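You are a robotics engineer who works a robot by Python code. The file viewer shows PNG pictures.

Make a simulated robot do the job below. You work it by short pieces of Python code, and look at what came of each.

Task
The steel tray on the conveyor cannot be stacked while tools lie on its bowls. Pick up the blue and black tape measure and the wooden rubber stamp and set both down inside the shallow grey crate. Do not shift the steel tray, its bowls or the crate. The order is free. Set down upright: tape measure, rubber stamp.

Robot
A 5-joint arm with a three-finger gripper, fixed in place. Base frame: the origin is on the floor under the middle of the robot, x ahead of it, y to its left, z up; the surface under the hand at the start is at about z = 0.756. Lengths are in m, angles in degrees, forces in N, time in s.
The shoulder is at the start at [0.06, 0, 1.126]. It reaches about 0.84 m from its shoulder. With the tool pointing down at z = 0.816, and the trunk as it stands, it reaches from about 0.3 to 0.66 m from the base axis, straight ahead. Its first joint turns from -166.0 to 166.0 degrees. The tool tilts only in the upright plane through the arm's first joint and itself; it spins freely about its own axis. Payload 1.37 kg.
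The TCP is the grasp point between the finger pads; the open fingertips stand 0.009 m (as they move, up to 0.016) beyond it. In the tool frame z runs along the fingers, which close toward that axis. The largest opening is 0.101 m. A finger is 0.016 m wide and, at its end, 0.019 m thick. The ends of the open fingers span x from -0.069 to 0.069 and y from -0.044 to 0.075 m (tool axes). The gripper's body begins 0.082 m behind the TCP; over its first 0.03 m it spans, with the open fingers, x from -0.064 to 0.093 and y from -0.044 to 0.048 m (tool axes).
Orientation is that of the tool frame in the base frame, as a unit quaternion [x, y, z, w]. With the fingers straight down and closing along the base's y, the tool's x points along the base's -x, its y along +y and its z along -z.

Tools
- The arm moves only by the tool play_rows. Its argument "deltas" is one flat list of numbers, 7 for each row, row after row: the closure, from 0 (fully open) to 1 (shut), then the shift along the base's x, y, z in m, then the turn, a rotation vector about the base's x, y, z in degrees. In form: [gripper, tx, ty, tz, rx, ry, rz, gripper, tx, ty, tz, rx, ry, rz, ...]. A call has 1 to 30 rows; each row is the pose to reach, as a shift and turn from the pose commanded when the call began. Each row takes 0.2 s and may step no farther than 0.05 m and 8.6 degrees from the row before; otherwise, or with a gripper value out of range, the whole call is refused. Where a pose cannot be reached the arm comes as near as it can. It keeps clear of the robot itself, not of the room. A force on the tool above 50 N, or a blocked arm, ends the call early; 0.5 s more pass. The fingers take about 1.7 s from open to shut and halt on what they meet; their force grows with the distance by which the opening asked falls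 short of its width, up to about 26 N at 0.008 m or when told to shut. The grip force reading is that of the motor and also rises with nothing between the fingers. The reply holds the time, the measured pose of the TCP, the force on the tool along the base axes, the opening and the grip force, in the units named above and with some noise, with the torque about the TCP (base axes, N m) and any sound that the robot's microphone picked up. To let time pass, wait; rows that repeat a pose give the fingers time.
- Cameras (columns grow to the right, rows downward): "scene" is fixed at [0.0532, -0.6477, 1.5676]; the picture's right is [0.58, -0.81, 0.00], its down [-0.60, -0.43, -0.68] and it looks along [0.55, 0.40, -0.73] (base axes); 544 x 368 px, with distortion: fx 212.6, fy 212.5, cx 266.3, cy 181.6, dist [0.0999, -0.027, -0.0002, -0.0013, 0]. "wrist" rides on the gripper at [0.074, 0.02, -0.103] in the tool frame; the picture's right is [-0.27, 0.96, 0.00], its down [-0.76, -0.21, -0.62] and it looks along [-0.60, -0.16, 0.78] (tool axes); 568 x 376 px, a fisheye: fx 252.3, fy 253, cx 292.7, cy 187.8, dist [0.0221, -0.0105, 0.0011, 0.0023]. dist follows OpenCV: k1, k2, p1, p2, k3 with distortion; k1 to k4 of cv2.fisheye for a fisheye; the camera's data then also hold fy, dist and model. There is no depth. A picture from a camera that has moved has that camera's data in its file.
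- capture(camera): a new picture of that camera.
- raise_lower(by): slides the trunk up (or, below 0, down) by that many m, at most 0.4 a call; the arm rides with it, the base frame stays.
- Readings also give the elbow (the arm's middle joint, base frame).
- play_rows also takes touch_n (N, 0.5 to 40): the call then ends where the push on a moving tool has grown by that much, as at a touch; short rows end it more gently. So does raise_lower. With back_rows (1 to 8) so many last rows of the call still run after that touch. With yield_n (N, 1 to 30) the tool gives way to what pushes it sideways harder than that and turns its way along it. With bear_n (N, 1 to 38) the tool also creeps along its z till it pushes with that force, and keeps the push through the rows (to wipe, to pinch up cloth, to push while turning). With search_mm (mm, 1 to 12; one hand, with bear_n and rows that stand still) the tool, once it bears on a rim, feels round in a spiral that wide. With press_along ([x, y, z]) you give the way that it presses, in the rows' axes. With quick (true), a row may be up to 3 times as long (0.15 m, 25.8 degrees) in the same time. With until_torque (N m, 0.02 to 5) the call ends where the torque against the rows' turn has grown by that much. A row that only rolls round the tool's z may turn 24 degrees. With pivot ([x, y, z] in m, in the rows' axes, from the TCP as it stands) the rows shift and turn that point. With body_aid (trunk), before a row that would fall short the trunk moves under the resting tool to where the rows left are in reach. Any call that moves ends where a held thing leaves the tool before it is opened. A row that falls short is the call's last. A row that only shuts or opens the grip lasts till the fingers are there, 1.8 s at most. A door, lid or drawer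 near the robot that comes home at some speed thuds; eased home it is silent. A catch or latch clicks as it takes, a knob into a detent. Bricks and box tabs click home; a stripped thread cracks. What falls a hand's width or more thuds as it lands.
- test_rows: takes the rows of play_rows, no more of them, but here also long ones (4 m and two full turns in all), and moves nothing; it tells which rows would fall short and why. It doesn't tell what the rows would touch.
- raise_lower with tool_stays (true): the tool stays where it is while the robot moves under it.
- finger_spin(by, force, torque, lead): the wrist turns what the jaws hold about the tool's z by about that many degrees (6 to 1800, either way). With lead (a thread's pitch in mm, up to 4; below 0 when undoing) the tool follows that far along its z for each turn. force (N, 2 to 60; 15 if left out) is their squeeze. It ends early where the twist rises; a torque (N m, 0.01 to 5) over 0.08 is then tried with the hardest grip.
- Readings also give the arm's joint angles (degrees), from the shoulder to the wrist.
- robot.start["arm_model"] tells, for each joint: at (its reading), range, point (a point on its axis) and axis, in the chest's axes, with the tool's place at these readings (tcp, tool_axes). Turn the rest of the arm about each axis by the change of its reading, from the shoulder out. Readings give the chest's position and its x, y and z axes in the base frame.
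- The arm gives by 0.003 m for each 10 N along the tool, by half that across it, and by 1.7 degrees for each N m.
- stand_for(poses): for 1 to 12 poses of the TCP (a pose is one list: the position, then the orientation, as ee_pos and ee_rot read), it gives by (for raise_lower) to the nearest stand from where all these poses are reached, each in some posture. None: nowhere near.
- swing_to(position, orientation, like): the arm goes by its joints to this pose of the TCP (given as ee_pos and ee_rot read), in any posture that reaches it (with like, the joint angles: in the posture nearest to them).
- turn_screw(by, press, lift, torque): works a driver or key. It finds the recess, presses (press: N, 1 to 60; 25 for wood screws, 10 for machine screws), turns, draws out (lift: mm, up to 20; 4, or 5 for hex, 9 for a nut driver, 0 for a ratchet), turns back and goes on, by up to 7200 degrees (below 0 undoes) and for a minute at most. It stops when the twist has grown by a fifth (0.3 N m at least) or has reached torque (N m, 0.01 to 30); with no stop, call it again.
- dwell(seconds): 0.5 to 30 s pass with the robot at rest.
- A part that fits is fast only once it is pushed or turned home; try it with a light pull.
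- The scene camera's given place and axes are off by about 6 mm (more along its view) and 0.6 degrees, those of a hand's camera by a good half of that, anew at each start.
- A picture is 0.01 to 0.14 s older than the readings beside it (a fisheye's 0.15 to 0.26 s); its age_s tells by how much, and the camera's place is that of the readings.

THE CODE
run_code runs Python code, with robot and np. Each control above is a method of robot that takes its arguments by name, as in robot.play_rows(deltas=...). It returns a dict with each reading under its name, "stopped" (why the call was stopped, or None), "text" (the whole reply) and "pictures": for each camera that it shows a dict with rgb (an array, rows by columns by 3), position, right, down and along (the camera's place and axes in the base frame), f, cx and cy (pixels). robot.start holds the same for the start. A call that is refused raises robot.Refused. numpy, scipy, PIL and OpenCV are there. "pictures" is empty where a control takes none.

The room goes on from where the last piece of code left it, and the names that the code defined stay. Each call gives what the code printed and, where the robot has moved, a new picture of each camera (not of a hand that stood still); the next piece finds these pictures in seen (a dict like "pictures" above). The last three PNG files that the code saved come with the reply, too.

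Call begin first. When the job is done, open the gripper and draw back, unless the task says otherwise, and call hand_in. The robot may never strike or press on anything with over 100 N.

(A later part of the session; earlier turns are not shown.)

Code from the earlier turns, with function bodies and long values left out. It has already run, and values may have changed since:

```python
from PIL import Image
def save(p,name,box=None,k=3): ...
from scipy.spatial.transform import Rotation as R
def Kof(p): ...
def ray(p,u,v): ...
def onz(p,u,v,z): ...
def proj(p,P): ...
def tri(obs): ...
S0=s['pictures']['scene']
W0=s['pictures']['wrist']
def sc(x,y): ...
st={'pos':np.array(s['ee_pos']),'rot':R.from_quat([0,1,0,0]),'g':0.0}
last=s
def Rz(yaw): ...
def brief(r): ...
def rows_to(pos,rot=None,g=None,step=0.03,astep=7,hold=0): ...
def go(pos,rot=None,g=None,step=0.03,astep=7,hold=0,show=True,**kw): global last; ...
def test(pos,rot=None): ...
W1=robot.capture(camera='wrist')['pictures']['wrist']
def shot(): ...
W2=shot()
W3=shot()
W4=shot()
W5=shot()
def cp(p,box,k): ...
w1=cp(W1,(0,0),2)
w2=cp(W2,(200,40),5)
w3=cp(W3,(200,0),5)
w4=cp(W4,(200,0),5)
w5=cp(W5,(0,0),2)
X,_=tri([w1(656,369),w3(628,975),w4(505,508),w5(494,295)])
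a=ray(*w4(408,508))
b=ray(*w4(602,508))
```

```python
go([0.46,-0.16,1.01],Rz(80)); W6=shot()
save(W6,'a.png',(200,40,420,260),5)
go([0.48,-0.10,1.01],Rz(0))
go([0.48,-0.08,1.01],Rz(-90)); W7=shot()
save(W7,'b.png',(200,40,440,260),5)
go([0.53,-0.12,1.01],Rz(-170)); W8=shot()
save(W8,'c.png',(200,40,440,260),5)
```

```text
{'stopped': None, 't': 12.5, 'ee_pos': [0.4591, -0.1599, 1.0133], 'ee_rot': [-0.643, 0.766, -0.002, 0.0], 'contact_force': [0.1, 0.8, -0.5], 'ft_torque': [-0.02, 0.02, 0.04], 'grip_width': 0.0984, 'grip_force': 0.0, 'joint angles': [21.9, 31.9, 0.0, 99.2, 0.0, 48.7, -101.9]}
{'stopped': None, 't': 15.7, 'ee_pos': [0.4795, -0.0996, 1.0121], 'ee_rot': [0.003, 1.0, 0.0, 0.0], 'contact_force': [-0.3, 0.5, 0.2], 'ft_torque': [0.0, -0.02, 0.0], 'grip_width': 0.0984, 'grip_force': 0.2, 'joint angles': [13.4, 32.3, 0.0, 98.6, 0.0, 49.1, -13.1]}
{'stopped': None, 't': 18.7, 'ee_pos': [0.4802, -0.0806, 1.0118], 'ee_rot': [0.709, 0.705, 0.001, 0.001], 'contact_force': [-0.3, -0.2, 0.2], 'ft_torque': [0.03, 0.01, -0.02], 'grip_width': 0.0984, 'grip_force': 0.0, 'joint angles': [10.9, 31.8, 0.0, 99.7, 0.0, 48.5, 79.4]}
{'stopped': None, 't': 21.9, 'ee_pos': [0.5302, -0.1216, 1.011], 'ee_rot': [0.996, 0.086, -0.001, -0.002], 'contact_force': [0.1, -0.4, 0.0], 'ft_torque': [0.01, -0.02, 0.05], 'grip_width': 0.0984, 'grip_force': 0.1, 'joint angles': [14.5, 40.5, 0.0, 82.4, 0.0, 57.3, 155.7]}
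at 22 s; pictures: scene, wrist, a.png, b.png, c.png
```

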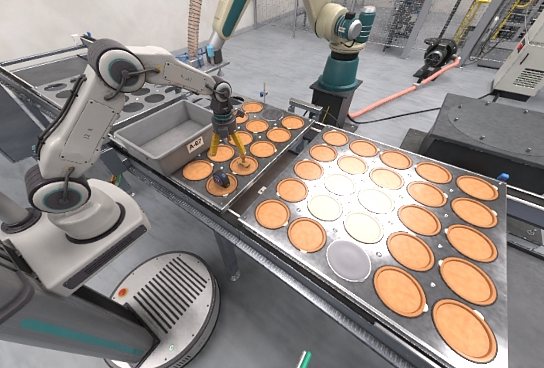

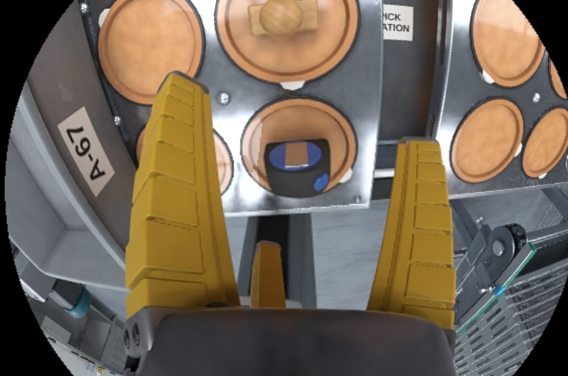

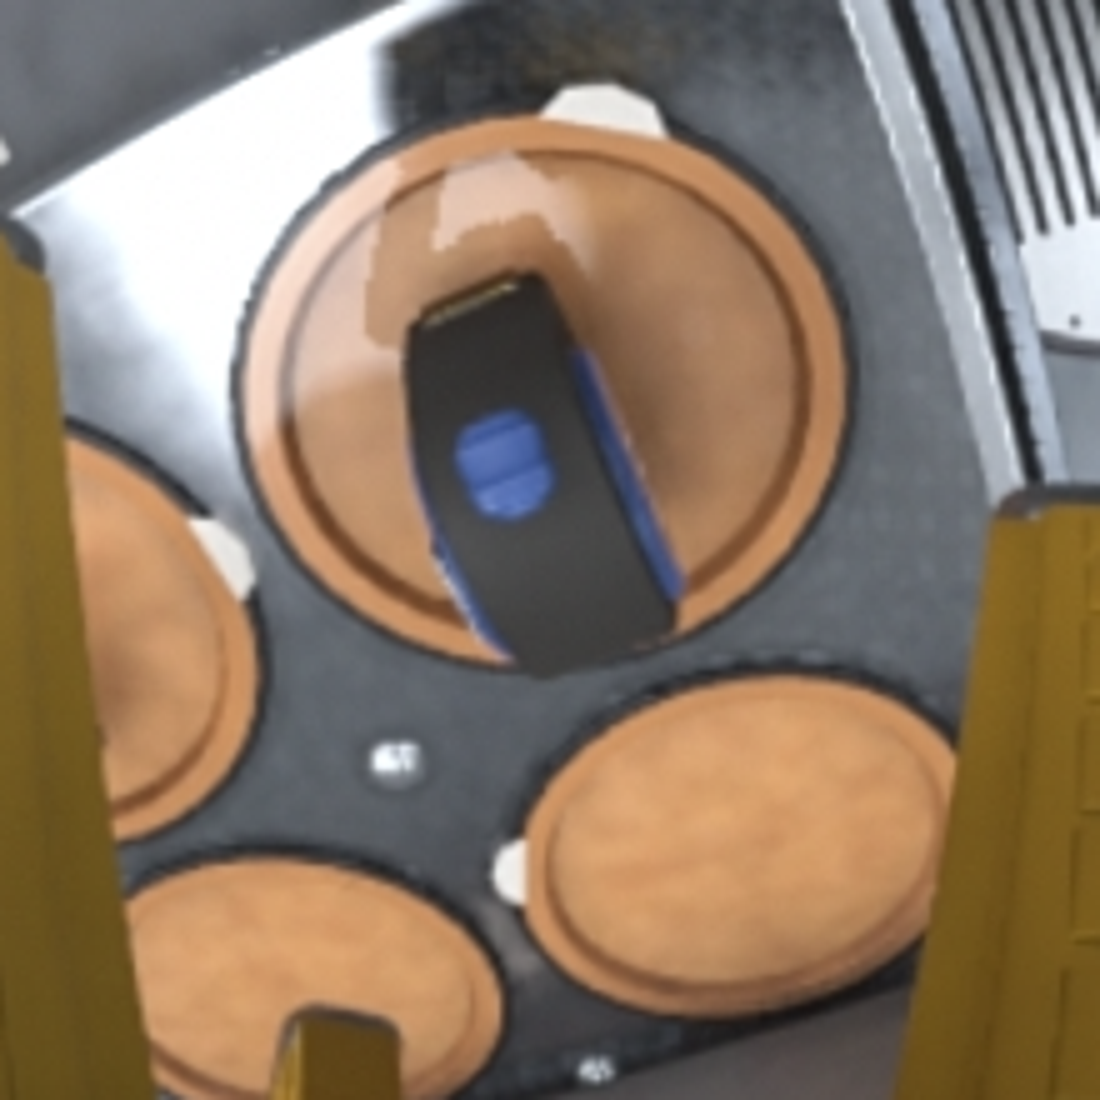

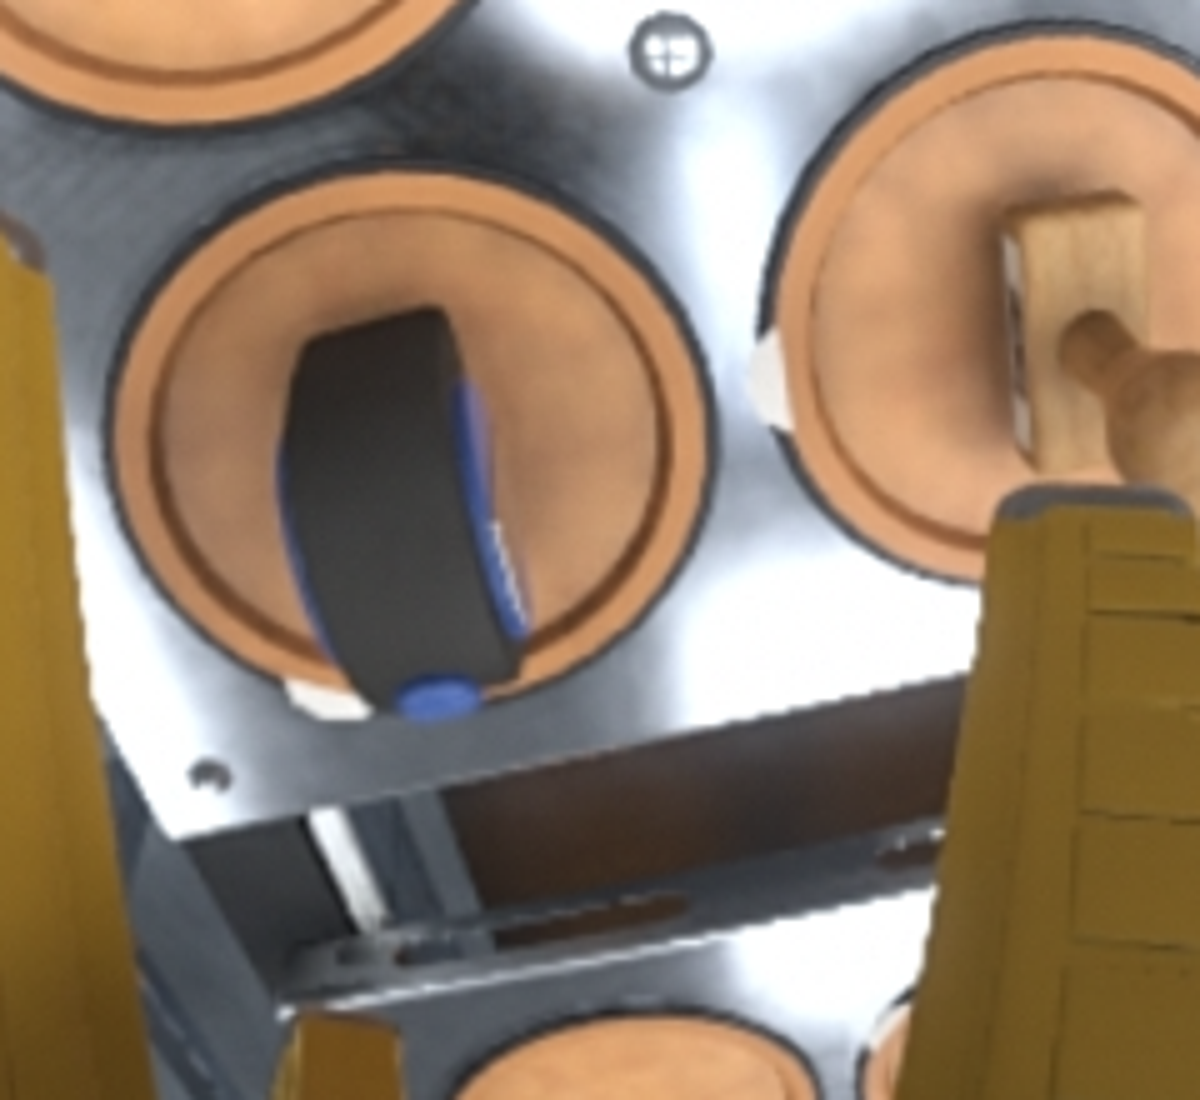

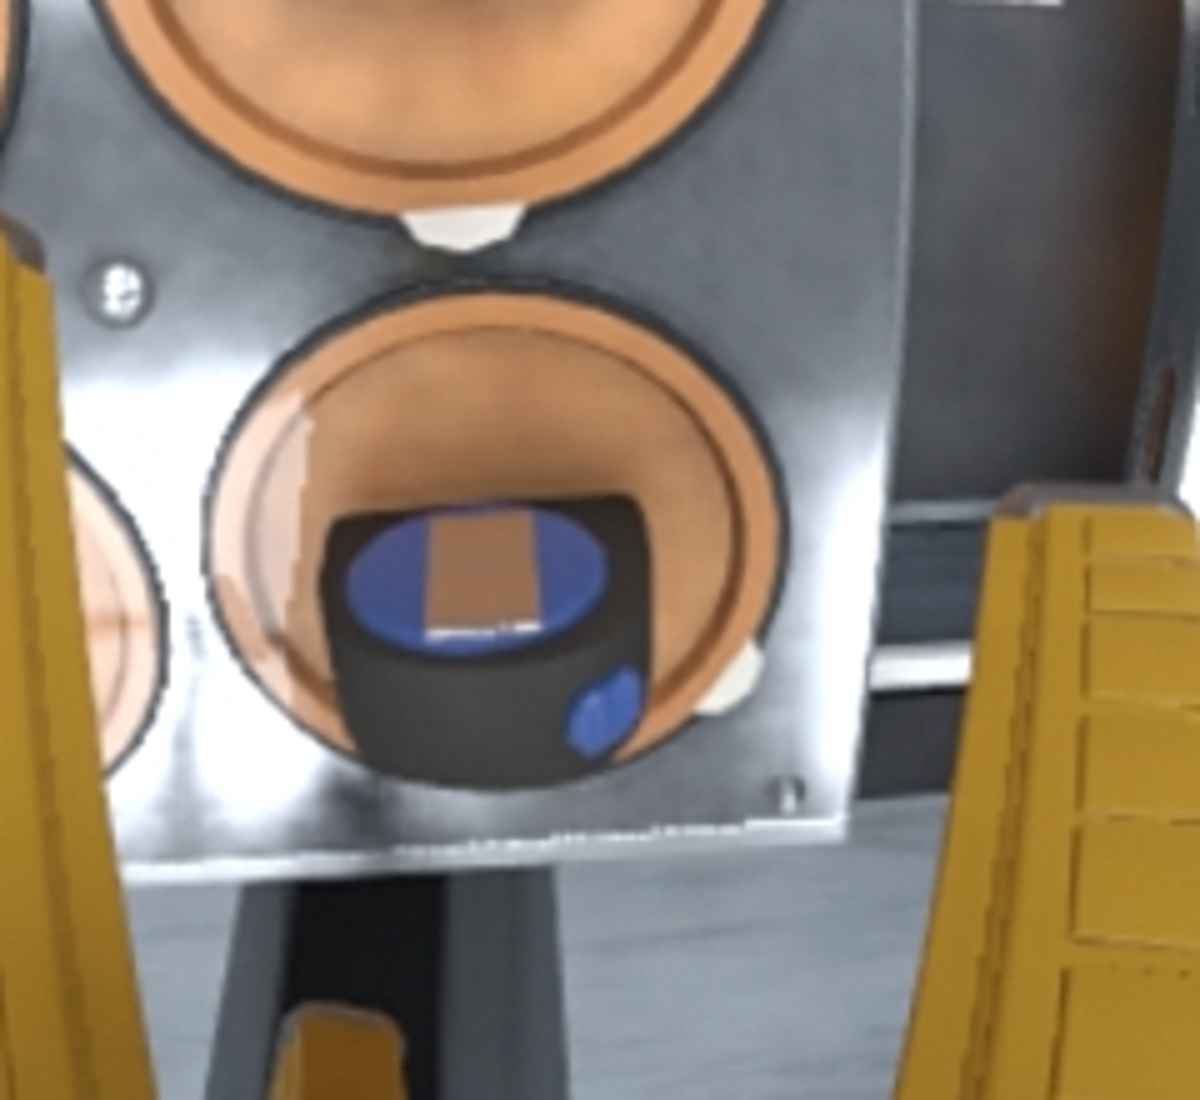

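```python
from scipy.optimize import least_squares
w6=cp(W6,(200,40),5);w7=cp(W7,(200,40),5);w8=cp(W8,(200,40),5);w0=cp(W0,(0,0),2)
feats=dict(
 knob=[w1(656,369),w3(628,975),w4(505,508),w5(494,295),(W8,281,16)],
 riv=[w1(717,230),w2(903,614),w3(862,437),w5(687,293),w6(396,762),w7(670,51),w8(119,292)],
 riv2=[w1(736,375),w3(912,971),w4(880,648),w5(470,377)],
 riv3=[w1(473,91),w2(106,172),w7(210,776),w8(786,795)],
 riv4=[w1(883,201),w6(596,1069),w5(745,451),(W8,117,121),(W3,485,73)],
 btn=[w1(575,198),w2(460,590),w3(280,247),w5(803,116),w6(504,464),w8(604,712)],
 b1=[w3(470,815),w4(330,410),w2(565,912)],
 b2=[w3(725,765),w4(635,328),w2(775,870),w7(1018,220)],
 b3=[w3(745,868),w4(662,465),w2(785,940),w7(1140,208)],
)
def fix(p,x):
    B=np.stack([p['right'],p['down'],p['along']],1)
    q=dict(p); q['position']=np.array(p['position'])+B@x[:3]
    B2=B@R.from_rotvec(x[3:6]).as_matrix()
    q['right'],q['down'],q['along']=B2.T
    return q
names=list(feats)
X0=np.concatenate([tri(feats[n])[0] for n in names])
def res(v):
    out=[]
    for i,n in enumerate(names):
        for p,u,vv in feats[n]:
            out+=list((proj(fix(p,v[:6]),v[6+3*i:9+3*i])[0]-[u,vv])/0.8)
    out+=list(v[:3]/0.003)+list(v[3:6]/0.006)
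    return np.array(out)
o=least_squares(res,np.r_[np.zeros(6),X0],loss='soft_l1',x_scale=0.001)
CAL=o.x[:6];print(CAL[:3],np.degrees(CAL[3:]),np.std(res(np.r_[np.zeros(6),X0])),np.std(o.fun))
for i,n in enumerate(names): print(n,X0[3*i:3*i+3],o.x[6+3*i:9+3*i])
def F(ob): return (fix(ob[0],CAL),ob[1],ob[2])
def T(*obs): return tri([F(o) for o in obs])
# tape points
w5b=cp(W5,(300,0),7)
print('clip top +y',T(w8(426,637),w7(496,522),w5b(633,712),w3(524,308)))
print('clip top -y',T(w8(541,627),w7(524,622),w5b(585,548),w3(390,343)))
print('bottom -x -y',T(w2(388,405),w6(538,272),w5b(630,232)))
print('bottom +x -y',T(w8(634,495),w6(412,322),w5b(442,290)))
print('bottom +x +y',T(w8(333,520),w7(440,308)))
print('bottom -x +y',T(w2(705,337),w7(305,343)))
```

```text
[ 0.001  -0.0022 -0.0016] [ 0.0578  0.246  -0.4363] 1.564037716797605 0.5490409985573292
knob [ 0.6082 -0.1207  0.9242] [ 0.6098 -0.1194  0.9179]
riv [ 0.5325 -0.0485  0.8607] [ 0.5322 -0.0458  0.8539]
riv2 [ 0.683  -0.0494  0.8607] [ 0.6841 -0.0454  0.8538]
riv3 [ 0.3792 -0.1945  0.8627] [ 0.3783 -0.1965  0.8565]
riv4 [0.5339 0.0971 0.8628] [0.5314 0.103  0.8561]
btn [ 0.461  -0.1425  0.9242] [ 0.4594 -0.1426  0.9196]
b1 [ 0.5992 -0.1522  0.8696] [ 0.5972 -0.1495  0.8688]
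b2 [ 0.596  -0.0924  0.8734] [ 0.5958 -0.0893  0.8704]
b3 [ 0.6232 -0.0928  0.8756] [ 0.6233 -0.0895  0.8727]
clip top +y (array([ 0.4785, -0.1094,  0.9174]), [array([-0.2, -0.6]), array([-0. ,  1.1]), array([-0.2, -0.2]), array([ 0.9, -0.7])])
clip top -y (array([ 0.4786, -0.1309,  0.9173]), [array([-0.3, -0.3]), array([0.1, 0.6]), array([-0.2,  0. ]), array([ 0.2, -0.6])])
bottom -x -y (array([ 0.4445, -0.1546,  0.8627]), [array([0.3, 0.2]), array([ 0.3, -0.1]), array([-0.1, -0.2])])
bottom +x -y (array([ 0.4736, -0.1547,  0.8595]), [array([-0.3,  0.6]), array([ 0.1, -0.1]), array([-0.8, -0.1])])
bottom +x +y (array([ 0.4736, -0.086 ,  0.8596]), [array([0., 0.]), array([ 0., -0.])])
bottom -x +y (array([ 0.4449, -0.0853,  0.8629]), [array([ 0.5, -0.5]), array([0.5, 0.4])])
at 22 s; pictures: none, as the robot has not moved
```

```python
go([0.50,-0.10,1.10],Rz(-85))
go([0.48,0.0,1.12],Rz(0))
go([0.50,0.24,1.12],Rz(0)); C1=shot()
save(C1,'a.png',None,2)
go([0.53,0.22,1.12],Rz(90)); C2=shot()
save(C2,'b.png',None,2)
G={}
for g in (0.2,0.4,0.7):
    r=go(st['pos'],g=g,hold=2,show=False); print(g,r['grip_width'],r['grip_force'])
    G[g]=shot(); G[g]['ee']=(last['ee_pos'],last['ee_rot'])
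save(np.concatenate([G[0.4]['rgb'][:,100:480],G[0.7]['rgb'][:,100:480]],1),'c.png',None,2)
```

```text
{'stopped': None, 't': 25.4, 'ee_pos': [0.4994, -0.1001, 1.1013], 'ee_rot': [0.677, 0.736, 0.001, 0.002], 'contact_force': [0.2, -0.4, 0.0], 'ft_torque': [0.0, 0.0, 0.03], 'grip_width': 0.0984, 'grip_force': 0.0, 'joint angles': [12.9, 28.8, 0.0, 83.7, 0.0, 67.2, 72.2]}
{'stopped': None, 't': 29.0, 'ee_pos': [0.4805, -0.0005, 1.1206], 'ee_rot': [0.002, 1.0, 0.0, 0.0], 'contact_force': [-0.5, -0.2, -0.7], 'ft_torque': [0.03, 0.01, 0.01], 'grip_width': 0.0984, 'grip_force': 0.1, 'joint angles': [0.2, 22.8, 0.0, 89.5, 0.0, 67.7, 0.0]}
{'stopped': None, 't': 31.3, 'ee_pos': [0.4989, 0.2398, 1.1212], 'ee_rot': [0.002, 1.0, -0.001, -0.001], 'contact_force': [0.1, 0.2, 0.7], 'ft_torque': [0.0, 0.02, 0.01], 'grip_width': 0.0984, 'grip_force': 0.1, 'joint angles': [-28.5, 38.1, 0.0, 62.6, 0.0, 79.4, 28.7]}
{'stopped': None, 't': 34.8, 'ee_pos': [0.5309, 0.2198, 1.1207], 'ee_rot': [0.707, -0.707, 0.001, 0.001], 'contact_force': [0.2, 0.0, -0.7], 'ft_torque': [0.0, 0.0, 0.02], 'grip_width': 0.0984, 'grip_force': 0.0, 'joint angles': [-24.9, 42.2, 0.0, 54.5, 0.0, 83.3, -65.3]}
0.2 0.079 1.6
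0.4 0.0593 2.4
0.7 0.0298 4.1
at 41 s; pictures: scene, wrist, a.png, b.png, c.png
```

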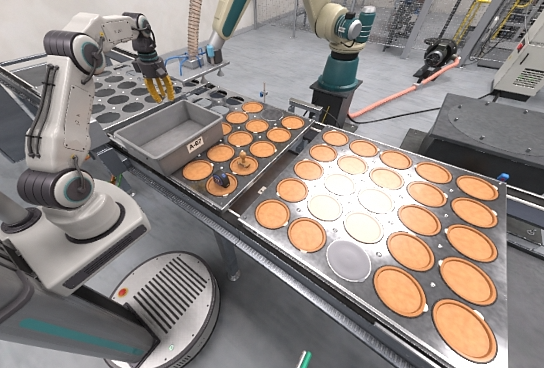

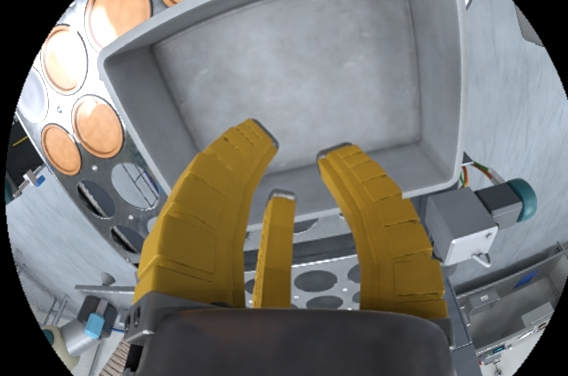

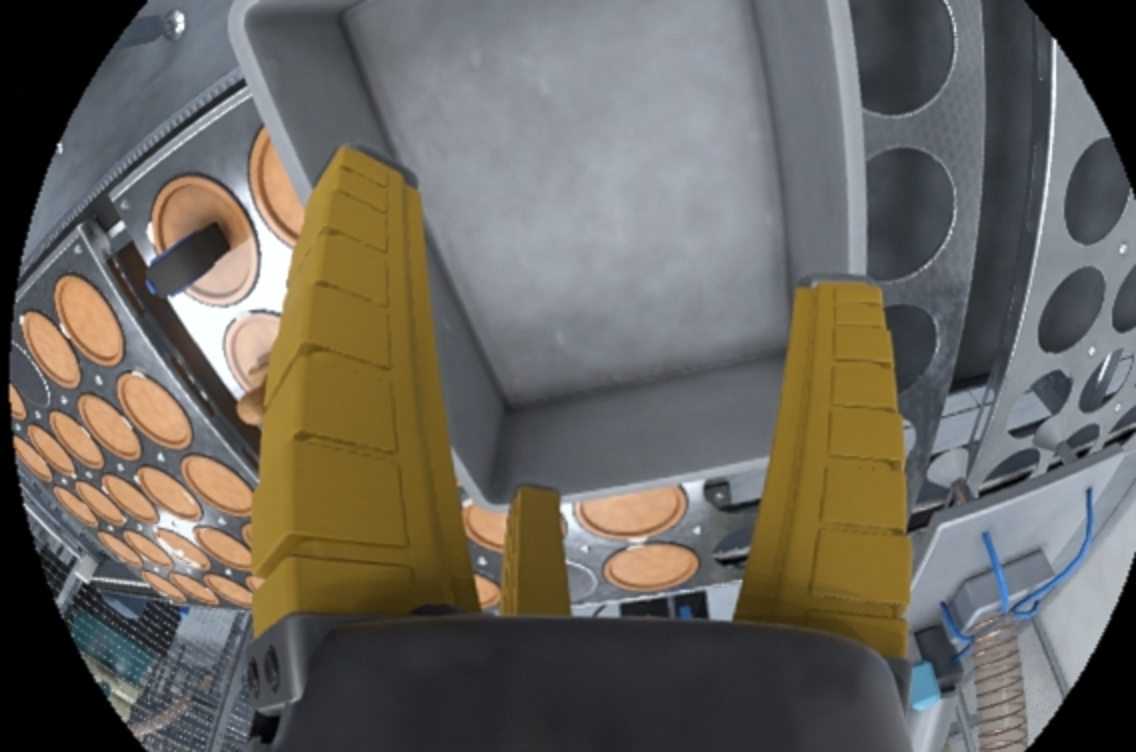

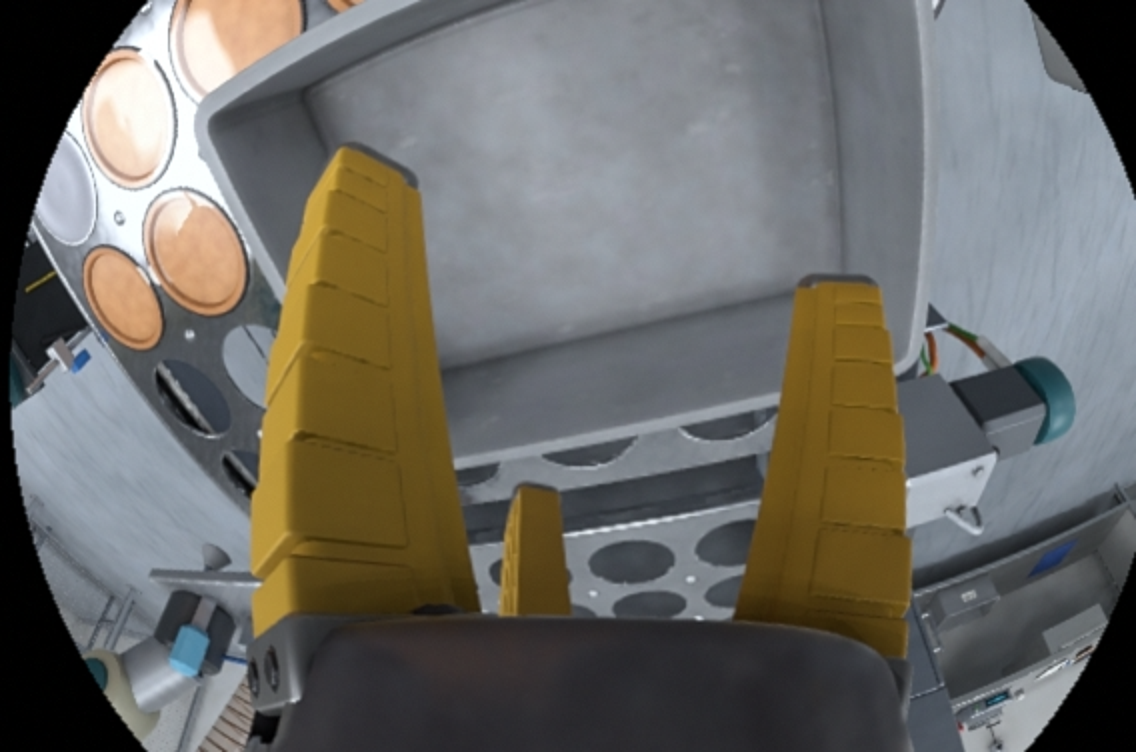

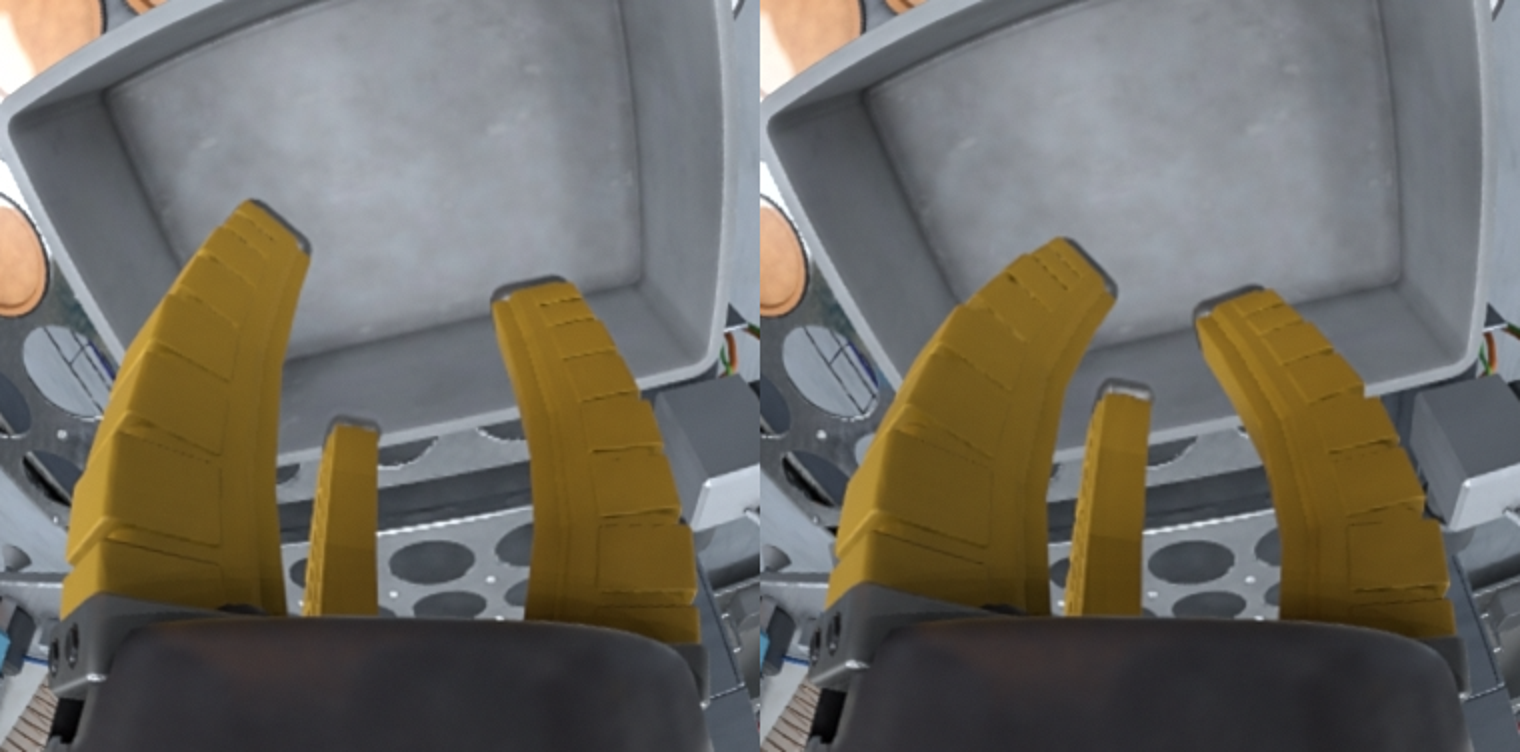

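```python
def toolray(p,u,v):
    q=fix(p,CAL); pos,rot=p['ee']; Rm=R.from_quat(rot).as_matrix()
    return Rm.T@(q['position']-pos), Rm.T@ray(q,u,v)
def onplane(p,u,v,x=0.008):
    o,d=toolray(p,u,v); return o+d*(x-o[0])/d[0]
g4=cp(G[0.4],(100,0),2); g7=cp(G[0.7],(100-380,0),2)
C2['ee']=G[0.2]['ee']; c2=cp(C2,(0,0),2); c1=cp(C1,(0,0),2)
print('open',[onplane(*c2(*a)) for a in[(803,278),(875,277),(795,380),(775,500),(760,600)]])
print('0.4',[onplane(*g4(*a)) for a in[(495,292),(562,279),(520,370),(540,450),(545,600)]])
print('0.7',[onplane(*g7(*a)) for a in[(1197,308),(1262,287),(1255,385),(1290,460),(1300,600)]])
print('floor x+ y-',T(c1(508,408),c2(303,92),w0(662,437)))
print('floor x- y-',T(c1(342,14),w0(557,44)))
print('floor x- y+',T(g7(1398,285),(S0,*sc(200,385))) )
for nm,ob in dict(a=c1(508,408),b=c1(342,14),c=g7(1398,285),d=c2(303,92)).items(): print(nm,onz(*F(ob),0.862))
print('rim',T(c1(490,503),c2(200,115),w0(665,530)))
for ob in [c1(490,503),c1(235,10),c2(915,365),c2(200,115),w0(975,468),w0(513,35)]: print(onz(*F(ob),0.98))
save(G[0.7],'a.png',(220,90,420,260),6)
```

```text
open [array([0.008 , 0.0615, 0.0074]), array([0.008 , 0.0795, 0.0014]), array([ 0.008 ,  0.0465, -0.0293]), array([ 0.008 ,  0.035 , -0.0558]), array([ 0.008 ,  0.029 , -0.0722])]
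0.4 [array([0.008 , 0.034 , 0.0144]), array([0.008 , 0.0528, 0.0141]), array([ 0.008 ,  0.0334, -0.0198]), array([ 0.008 ,  0.0324, -0.0431]), array([ 0.008 ,  0.0274, -0.0721])]
0.7 [array([0.008 , 0.0171, 0.0105]), array([0.008 , 0.0353, 0.0142]), array([ 0.008 ,  0.0266, -0.0243]), array([ 0.008 ,  0.0294, -0.0458]), array([ 0.008 ,  0.026 , -0.0722])]
floor x+ y- (array([0.7094, 0.1094, 0.8738]), [array([0. , 0.3]), array([ 0. , -0.2]), array([ 0.1, -0.3])])
floor x- y- (array([0.3465, 0.1069, 0.8609]), [array([ 0.1, -0.4]), array([-0.1,  0.4])])
floor x- y+ (array([0.3779, 0.3291, 0.9205]), [array([-4.6, -4.8]), array([-2.3, -1. ])])
a [0.7182 0.1045 0.862 ]
b [0.3473 0.107  0.862 ]
c [0.3437 0.3764 0.862 ]
d [0.7163 0.1084 0.862 ]
rim (array([0.7228, 0.0994, 0.9738]), [array([-0.6,  0.4]), array([-0.4,  0.9]), array([-0. , -0.7])])
[0.7147 0.1047 0.98  ]
[0.339  0.1028 0.98  ]
[0.3342 0.3793 0.98  ]
[0.7165 0.0999 0.98  ]
[0.7386 0.4095 0.98  ]
[0.3356 0.096  0.98  ]
at 41 s; pictures: a.png
```

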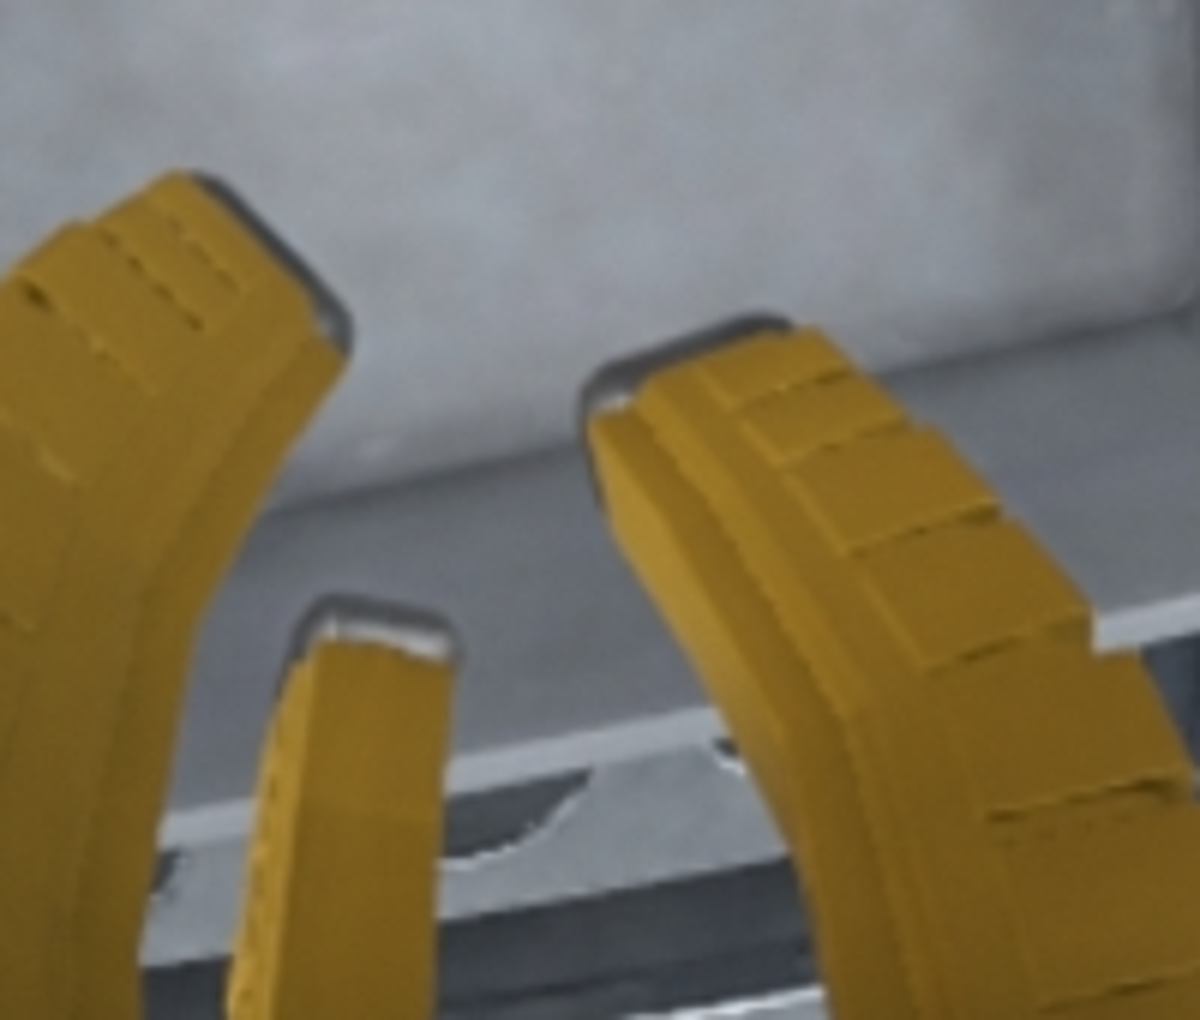

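```python
from PIL import ImageDraw
def overlay(p,curves,box,k=4,cal=True):
    q=fix(p,CAL) if cal else p
    im=Image.fromarray(p['rgb']).crop(box); im=im.resize((im.width*k,im.height*k),Image.BICUBIC)
    d=ImageDraw.Draw(im)
    for c,col in curves:
        uv=(proj(q,np.array(c))-box[:2]+.5)*k-.5
        d.line([tuple(x) for x in uv],fill=col,width=1)
    return np.array(im)
def tape_model(cx=0.459,cy=-0.120,z0=0.857,t=0.033,td=0.038,Rr=0.035,rd=0.027):
    cs=[];a=np.linspace(0,np.pi,25);b=np.linspace(0,2*np.pi,40)
    for sx in(-1,1):
        x=cx+sx*t/2
        cs.append(([[x,cy+Rr,z0]]+[[x,cy+Rr*np.cos(u),z0+Rr+Rr*np.sin(u)] for u in a]+[[x,cy-Rr,z0],[x,cy+Rr,z0]],(0,255,0)))
        cs.append(([[cx+sx*td/2,cy+rd*np.cos(u),z0+Rr+rd*np.sin(u)] for u in b],(255,0,0)))
    return cs
m=tape_model()
def around(p,P,h=55):
    u,v=proj(fix(p,CAL),P)[0].astype(int); return np.array([u-h,v-h,u+h,v+h])
ims=[overlay(p,m,around(p,[0.459,-0.12,0.895])) for p in(W2,W3,W5,W6,W7,W8)]
Image.fromarray(np.vstack([np.hstack(ims[:3]),np.hstack(ims[3:])])).save('a.png')
```

```text
at 41 s; pictures: a.png
```

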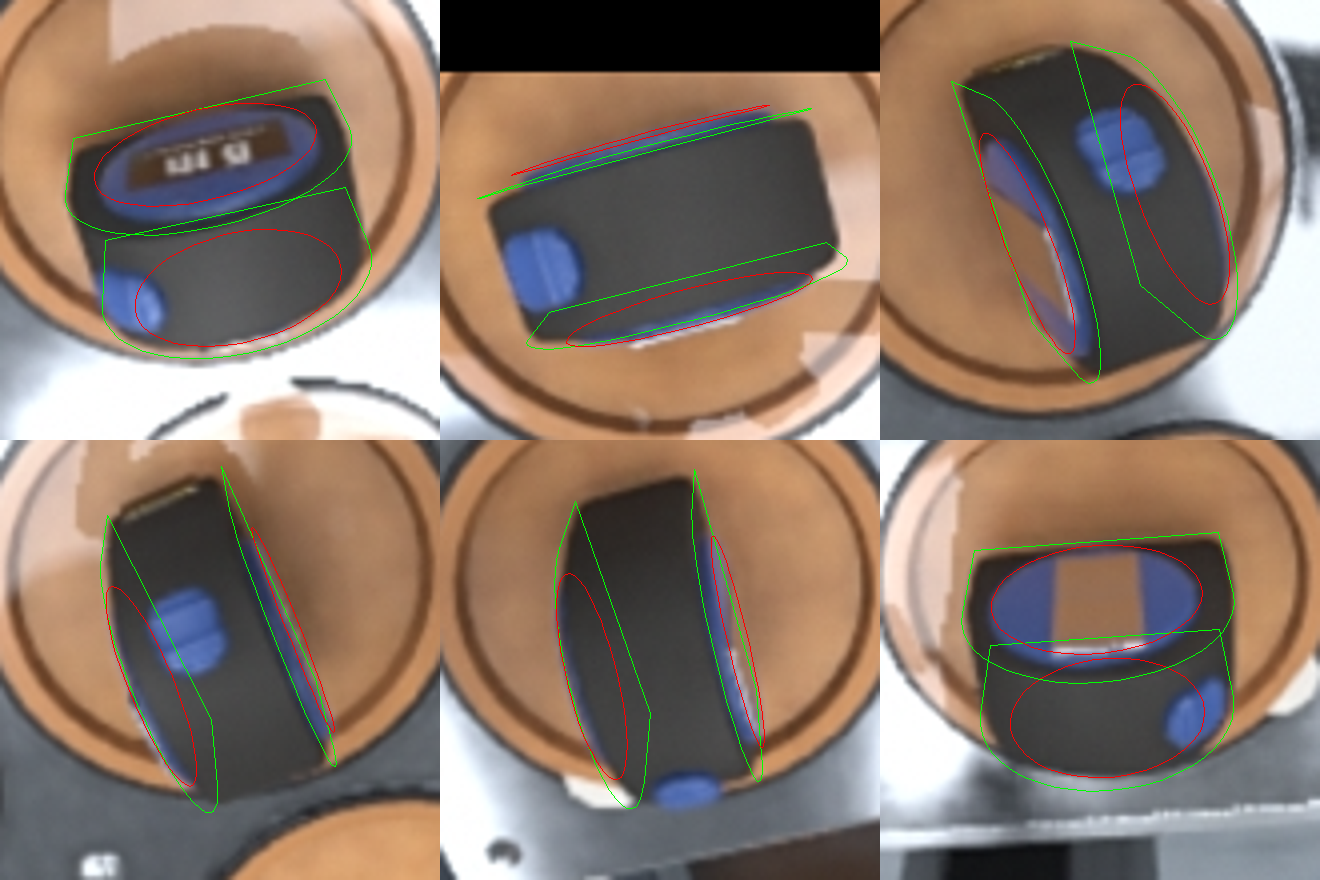

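```python
go(st['pos'],g=0.0,hold=1)
go([0.469,-0.120,1.10],Rz(90))
go([0.469,-0.120,0.965],step=0.02)
A=shot()
m=tape_model(0.4595,-0.120,0.860,0.031,0.036,0.034,0.027)
Image.fromarray(overlay(A,m,np.array([120,30,470,300]),3)).save('a.png')
```

```text
{'stopped': None, 't': 42.1, 'ee_pos': [0.5301, 0.2176, 1.121], 'ee_rot': [-0.707, 0.707, 0.0, -0.001], 'contact_force': [-0.6, 0.0, -0.9], 'ft_torque': [0.01, 0.03, 0.01], 'grip_width': 0.0988, 'grip_force': 0.1, 'joint angles': [-24.8, 42.3, 0.0, 54.3, 0.0, 83.5, -65.2]}
{'stopped': None, 't': 45.1, 'ee_pos': [0.4693, -0.1223, 1.1013], 'ee_rot': [-0.707, 0.707, 0.001, -0.001], 'contact_force': [0.1, 0.0, -0.2], 'ft_torque': [0.02, 0.0, 0.01], 'grip_width': 0.0988, 'grip_force': 0.1, 'joint angles': [16.7, 25.0, 0.0, 90.4, 0.0, 64.7, -106.7]}
{'stopped': None, 't': 47.1, 'ee_pos': [0.4699, -0.1229, 0.9666], 'ee_rot': [-0.707, 0.707, 0.001, -0.001], 'contact_force': [0.5, -0.4, -0.9], 'ft_torque': [0.03, 0.03, -0.03], 'grip_width': 0.0988, 'grip_force': 0.1, 'joint angles': [16.5, 36.4, 0.0, 102.7, 0.0, 41.0, -106.5]}
at 48 s; pictures: scene, wrist, a.png
```

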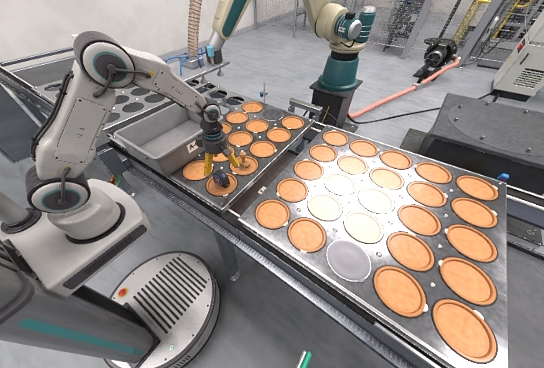

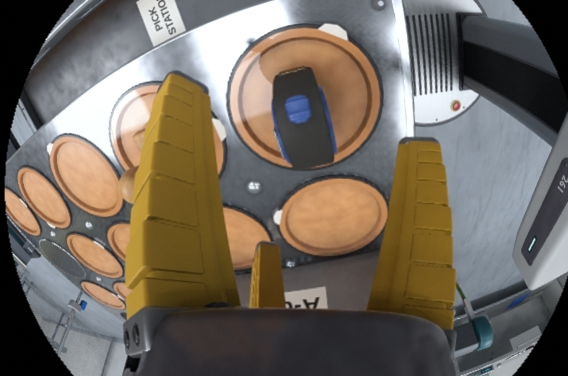

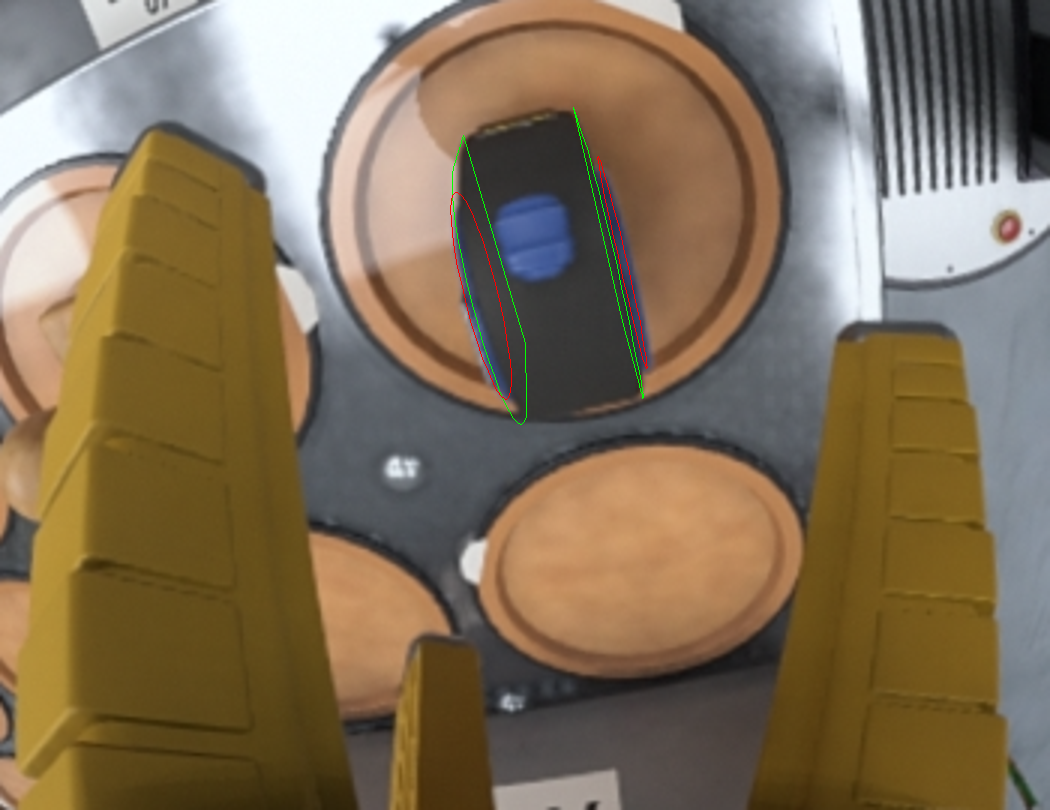

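```python
go([0.469,-0.118,0.897],step=0.01,touch_n=5)
r=robot.dwell(seconds=0.5);brief(r)
err=np.array([0.469,-0.120,0.897])-r['ee_pos'];print(err)
if np.abs(err).max()>0.001: go(st['pos']+err,hold=1)
go(st['pos'],g=0.3,hold=2)
A=shot()
Image.fromarray(overlay(A,m,np.array([120,30,470,300]),3)).save('a.png')
save(robot.capture(camera='scene')['pictures']['scene'],'b.png',(180,130,270,210),9)
```

```text
{'stopped': None, 't': 50.7, 'ee_pos': [0.4698, -0.1195, 0.8988], 'ee_rot': [-0.707, 0.707, 0.001, -0.001], 'contact_force': [-0.4, 0.0, -0.1], 'ft_torque': [0.0, -0.03, -0.04], 'grip_width': 0.0988, 'grip_force': 0.0, 'joint angles': [16.3, 44.6, 0.0, 104.6, 0.0, 30.9, -106.2]}
{'stopped': None, 't': 51.2, 'ee_pos': [0.4697, -0.1195, 0.899], 'ee_rot': [-0.707, 0.707, 0.001, -0.001], 'contact_force': [0.5, -0.1, -0.6], 'ft_torque': [-0.02, -0.02, -0.03], 'grip_width': 0.0988, 'grip_force': 0.1, 'joint angles': [16.3, 44.6, 0.0, 104.6, 0.0, 30.9, -106.2]}
[-0.0007 -0.0005 -0.002 ]
{'stopped': None, 't': 51.8, 'ee_pos': [0.4673, -0.1185, 0.8973], 'ee_rot': [-0.707, 0.707, 0.001, -0.001], 'contact_force': [0.5, 0.3, -0.8], 'ft_torque': [-0.02, -0.01, 0.0], 'grip_width': 0.0988, 'grip_force': 0.0, 'joint angles': [16.3, 44.8, 0.0, 104.8, 0.0, 30.4, -106.3]}
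{'stopped': None, 't': 53.1, 'ee_pos': [0.4682, -0.1204, 0.8963], 'ee_rot': [-0.707, 0.707, 0.001, -0.001], 'contact_force': [0.0, -0.4, 0.5], 'ft_torque': [0.0, 0.01, 0.03], 'grip_width': 0.0696, 'grip_force': 2.0, 'joint angles': [16.4, 44.8, 0.0, 105.0, 0.0, 30.3, -106.4]}
at 54 s; pictures: scene, wrist, a.png, b.png
```

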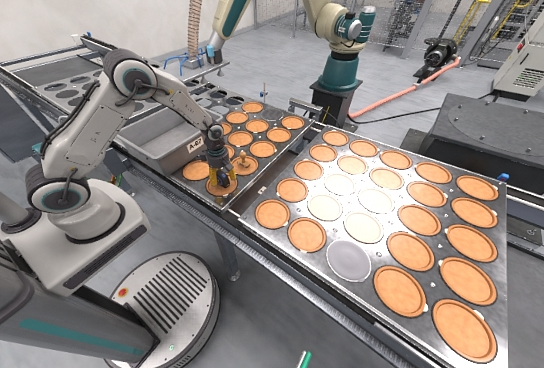

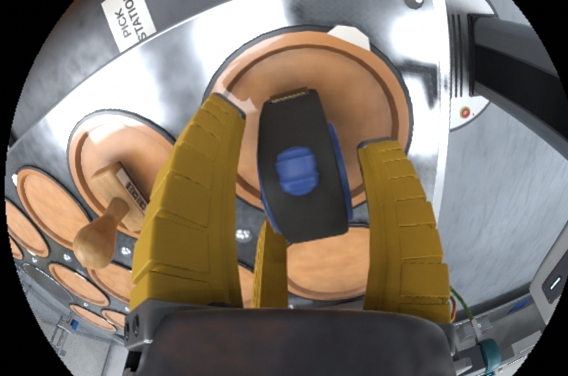

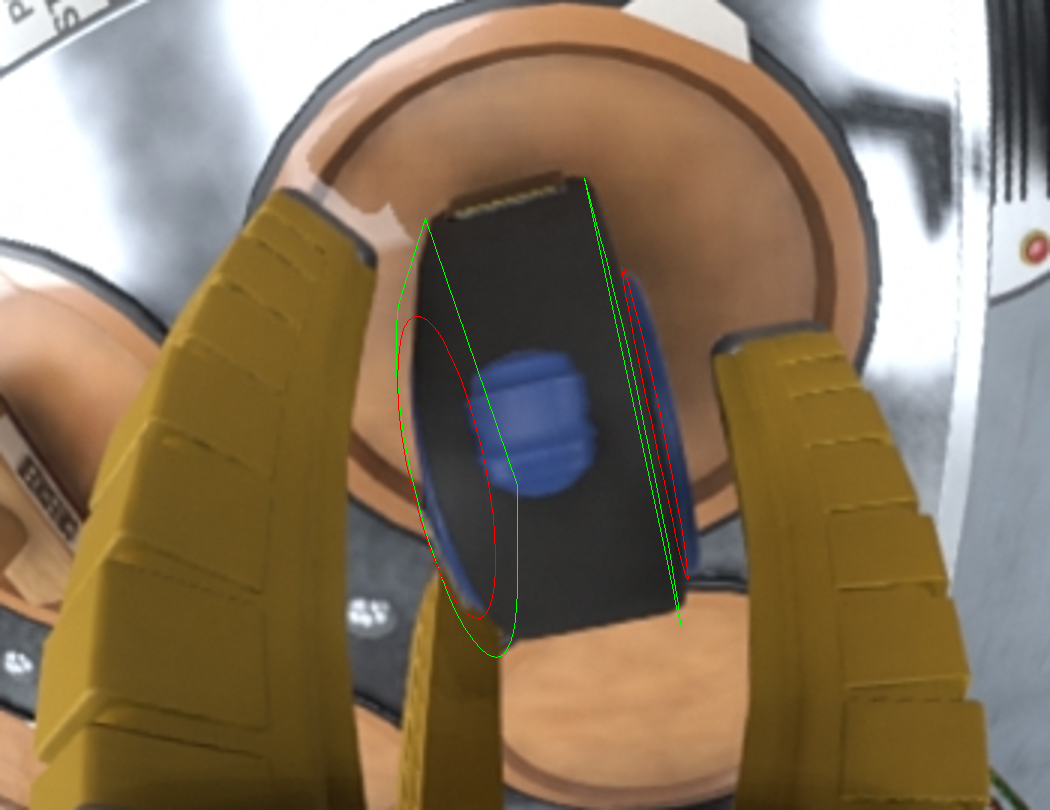

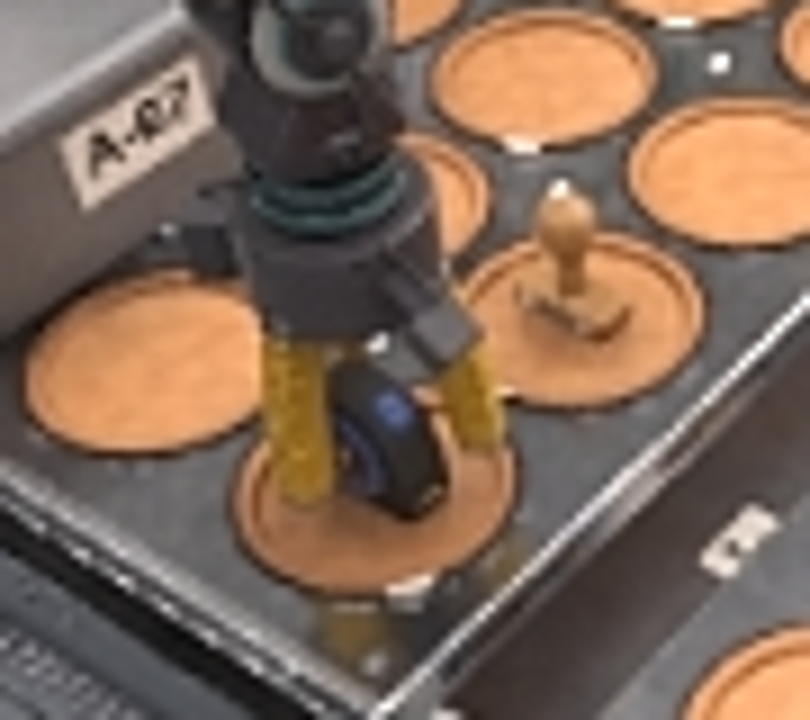

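```python
go(st['pos']+[-0.0015,0,0],hold=1)
for g in (0.36,0.42,0.47):
    go(st['pos'],g=g,hold=1)
A=shot()
Image.fromarray(overlay(A,m,np.array([120,30,470,300]),3)).save('a.png')
```

```text
{'stopped': None, 't': 54.1, 'ee_pos': [0.4673, -0.119, 0.8964], 'ee_rot': [-0.707, 0.707, 0.001, -0.001], 'contact_force': [0.0, 0.3, 0.7], 'ft_torque': [0.04, 0.01, 0.0], 'grip_width': 0.0696, 'grip_force': 1.9, 'joint angles': [16.5, 44.8, 0.0, 105.2, 0.0, 30.2, -106.4]}
{'stopped': None, 't': 55.1, 'ee_pos': [0.4681, -0.1184, 0.8971], 'ee_rot': [-0.707, 0.707, 0.001, -0.001], 'contact_force': [0.7, -0.3, 0.0], 'ft_torque': [0.01, 0.0, -0.01], 'grip_width': 0.0636, 'grip_force': 2.7, 'joint angles': [16.4, 44.6, 0.0, 105.2, 0.0, 30.3, -106.4]}
{'stopped': None, 't': 55.9, 'ee_pos': [0.4682, -0.1181, 0.8969], 'ee_rot': [-0.707, 0.707, 0.001, -0.001], 'contact_force': [0.1, 0.0, 0.5], 'ft_torque': [0.02, 0.04, -0.01], 'grip_width': 0.0575, 'grip_force': 2.7, 'joint angles': [16.4, 44.6, 0.0, 105.1, 0.0, 30.3, -106.4]}
{'stopped': None, 't': 56.7, 'ee_pos': [0.4665, -0.12, 0.8971], 'ee_rot': [-0.707, 0.707, 0.001, -0.001], 'contact_force': [-0.2, -0.3, 0.2], 'ft_torque': [0.01, 0.01, -0.02], 'grip_width': 0.0526, 'grip_force': 3.0, 'joint angles': [16.5, 44.6, 0.0, 105.3, 0.0, 30.2, -106.4]}
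at 57 s; pictures: scene, wrist, a.png
```

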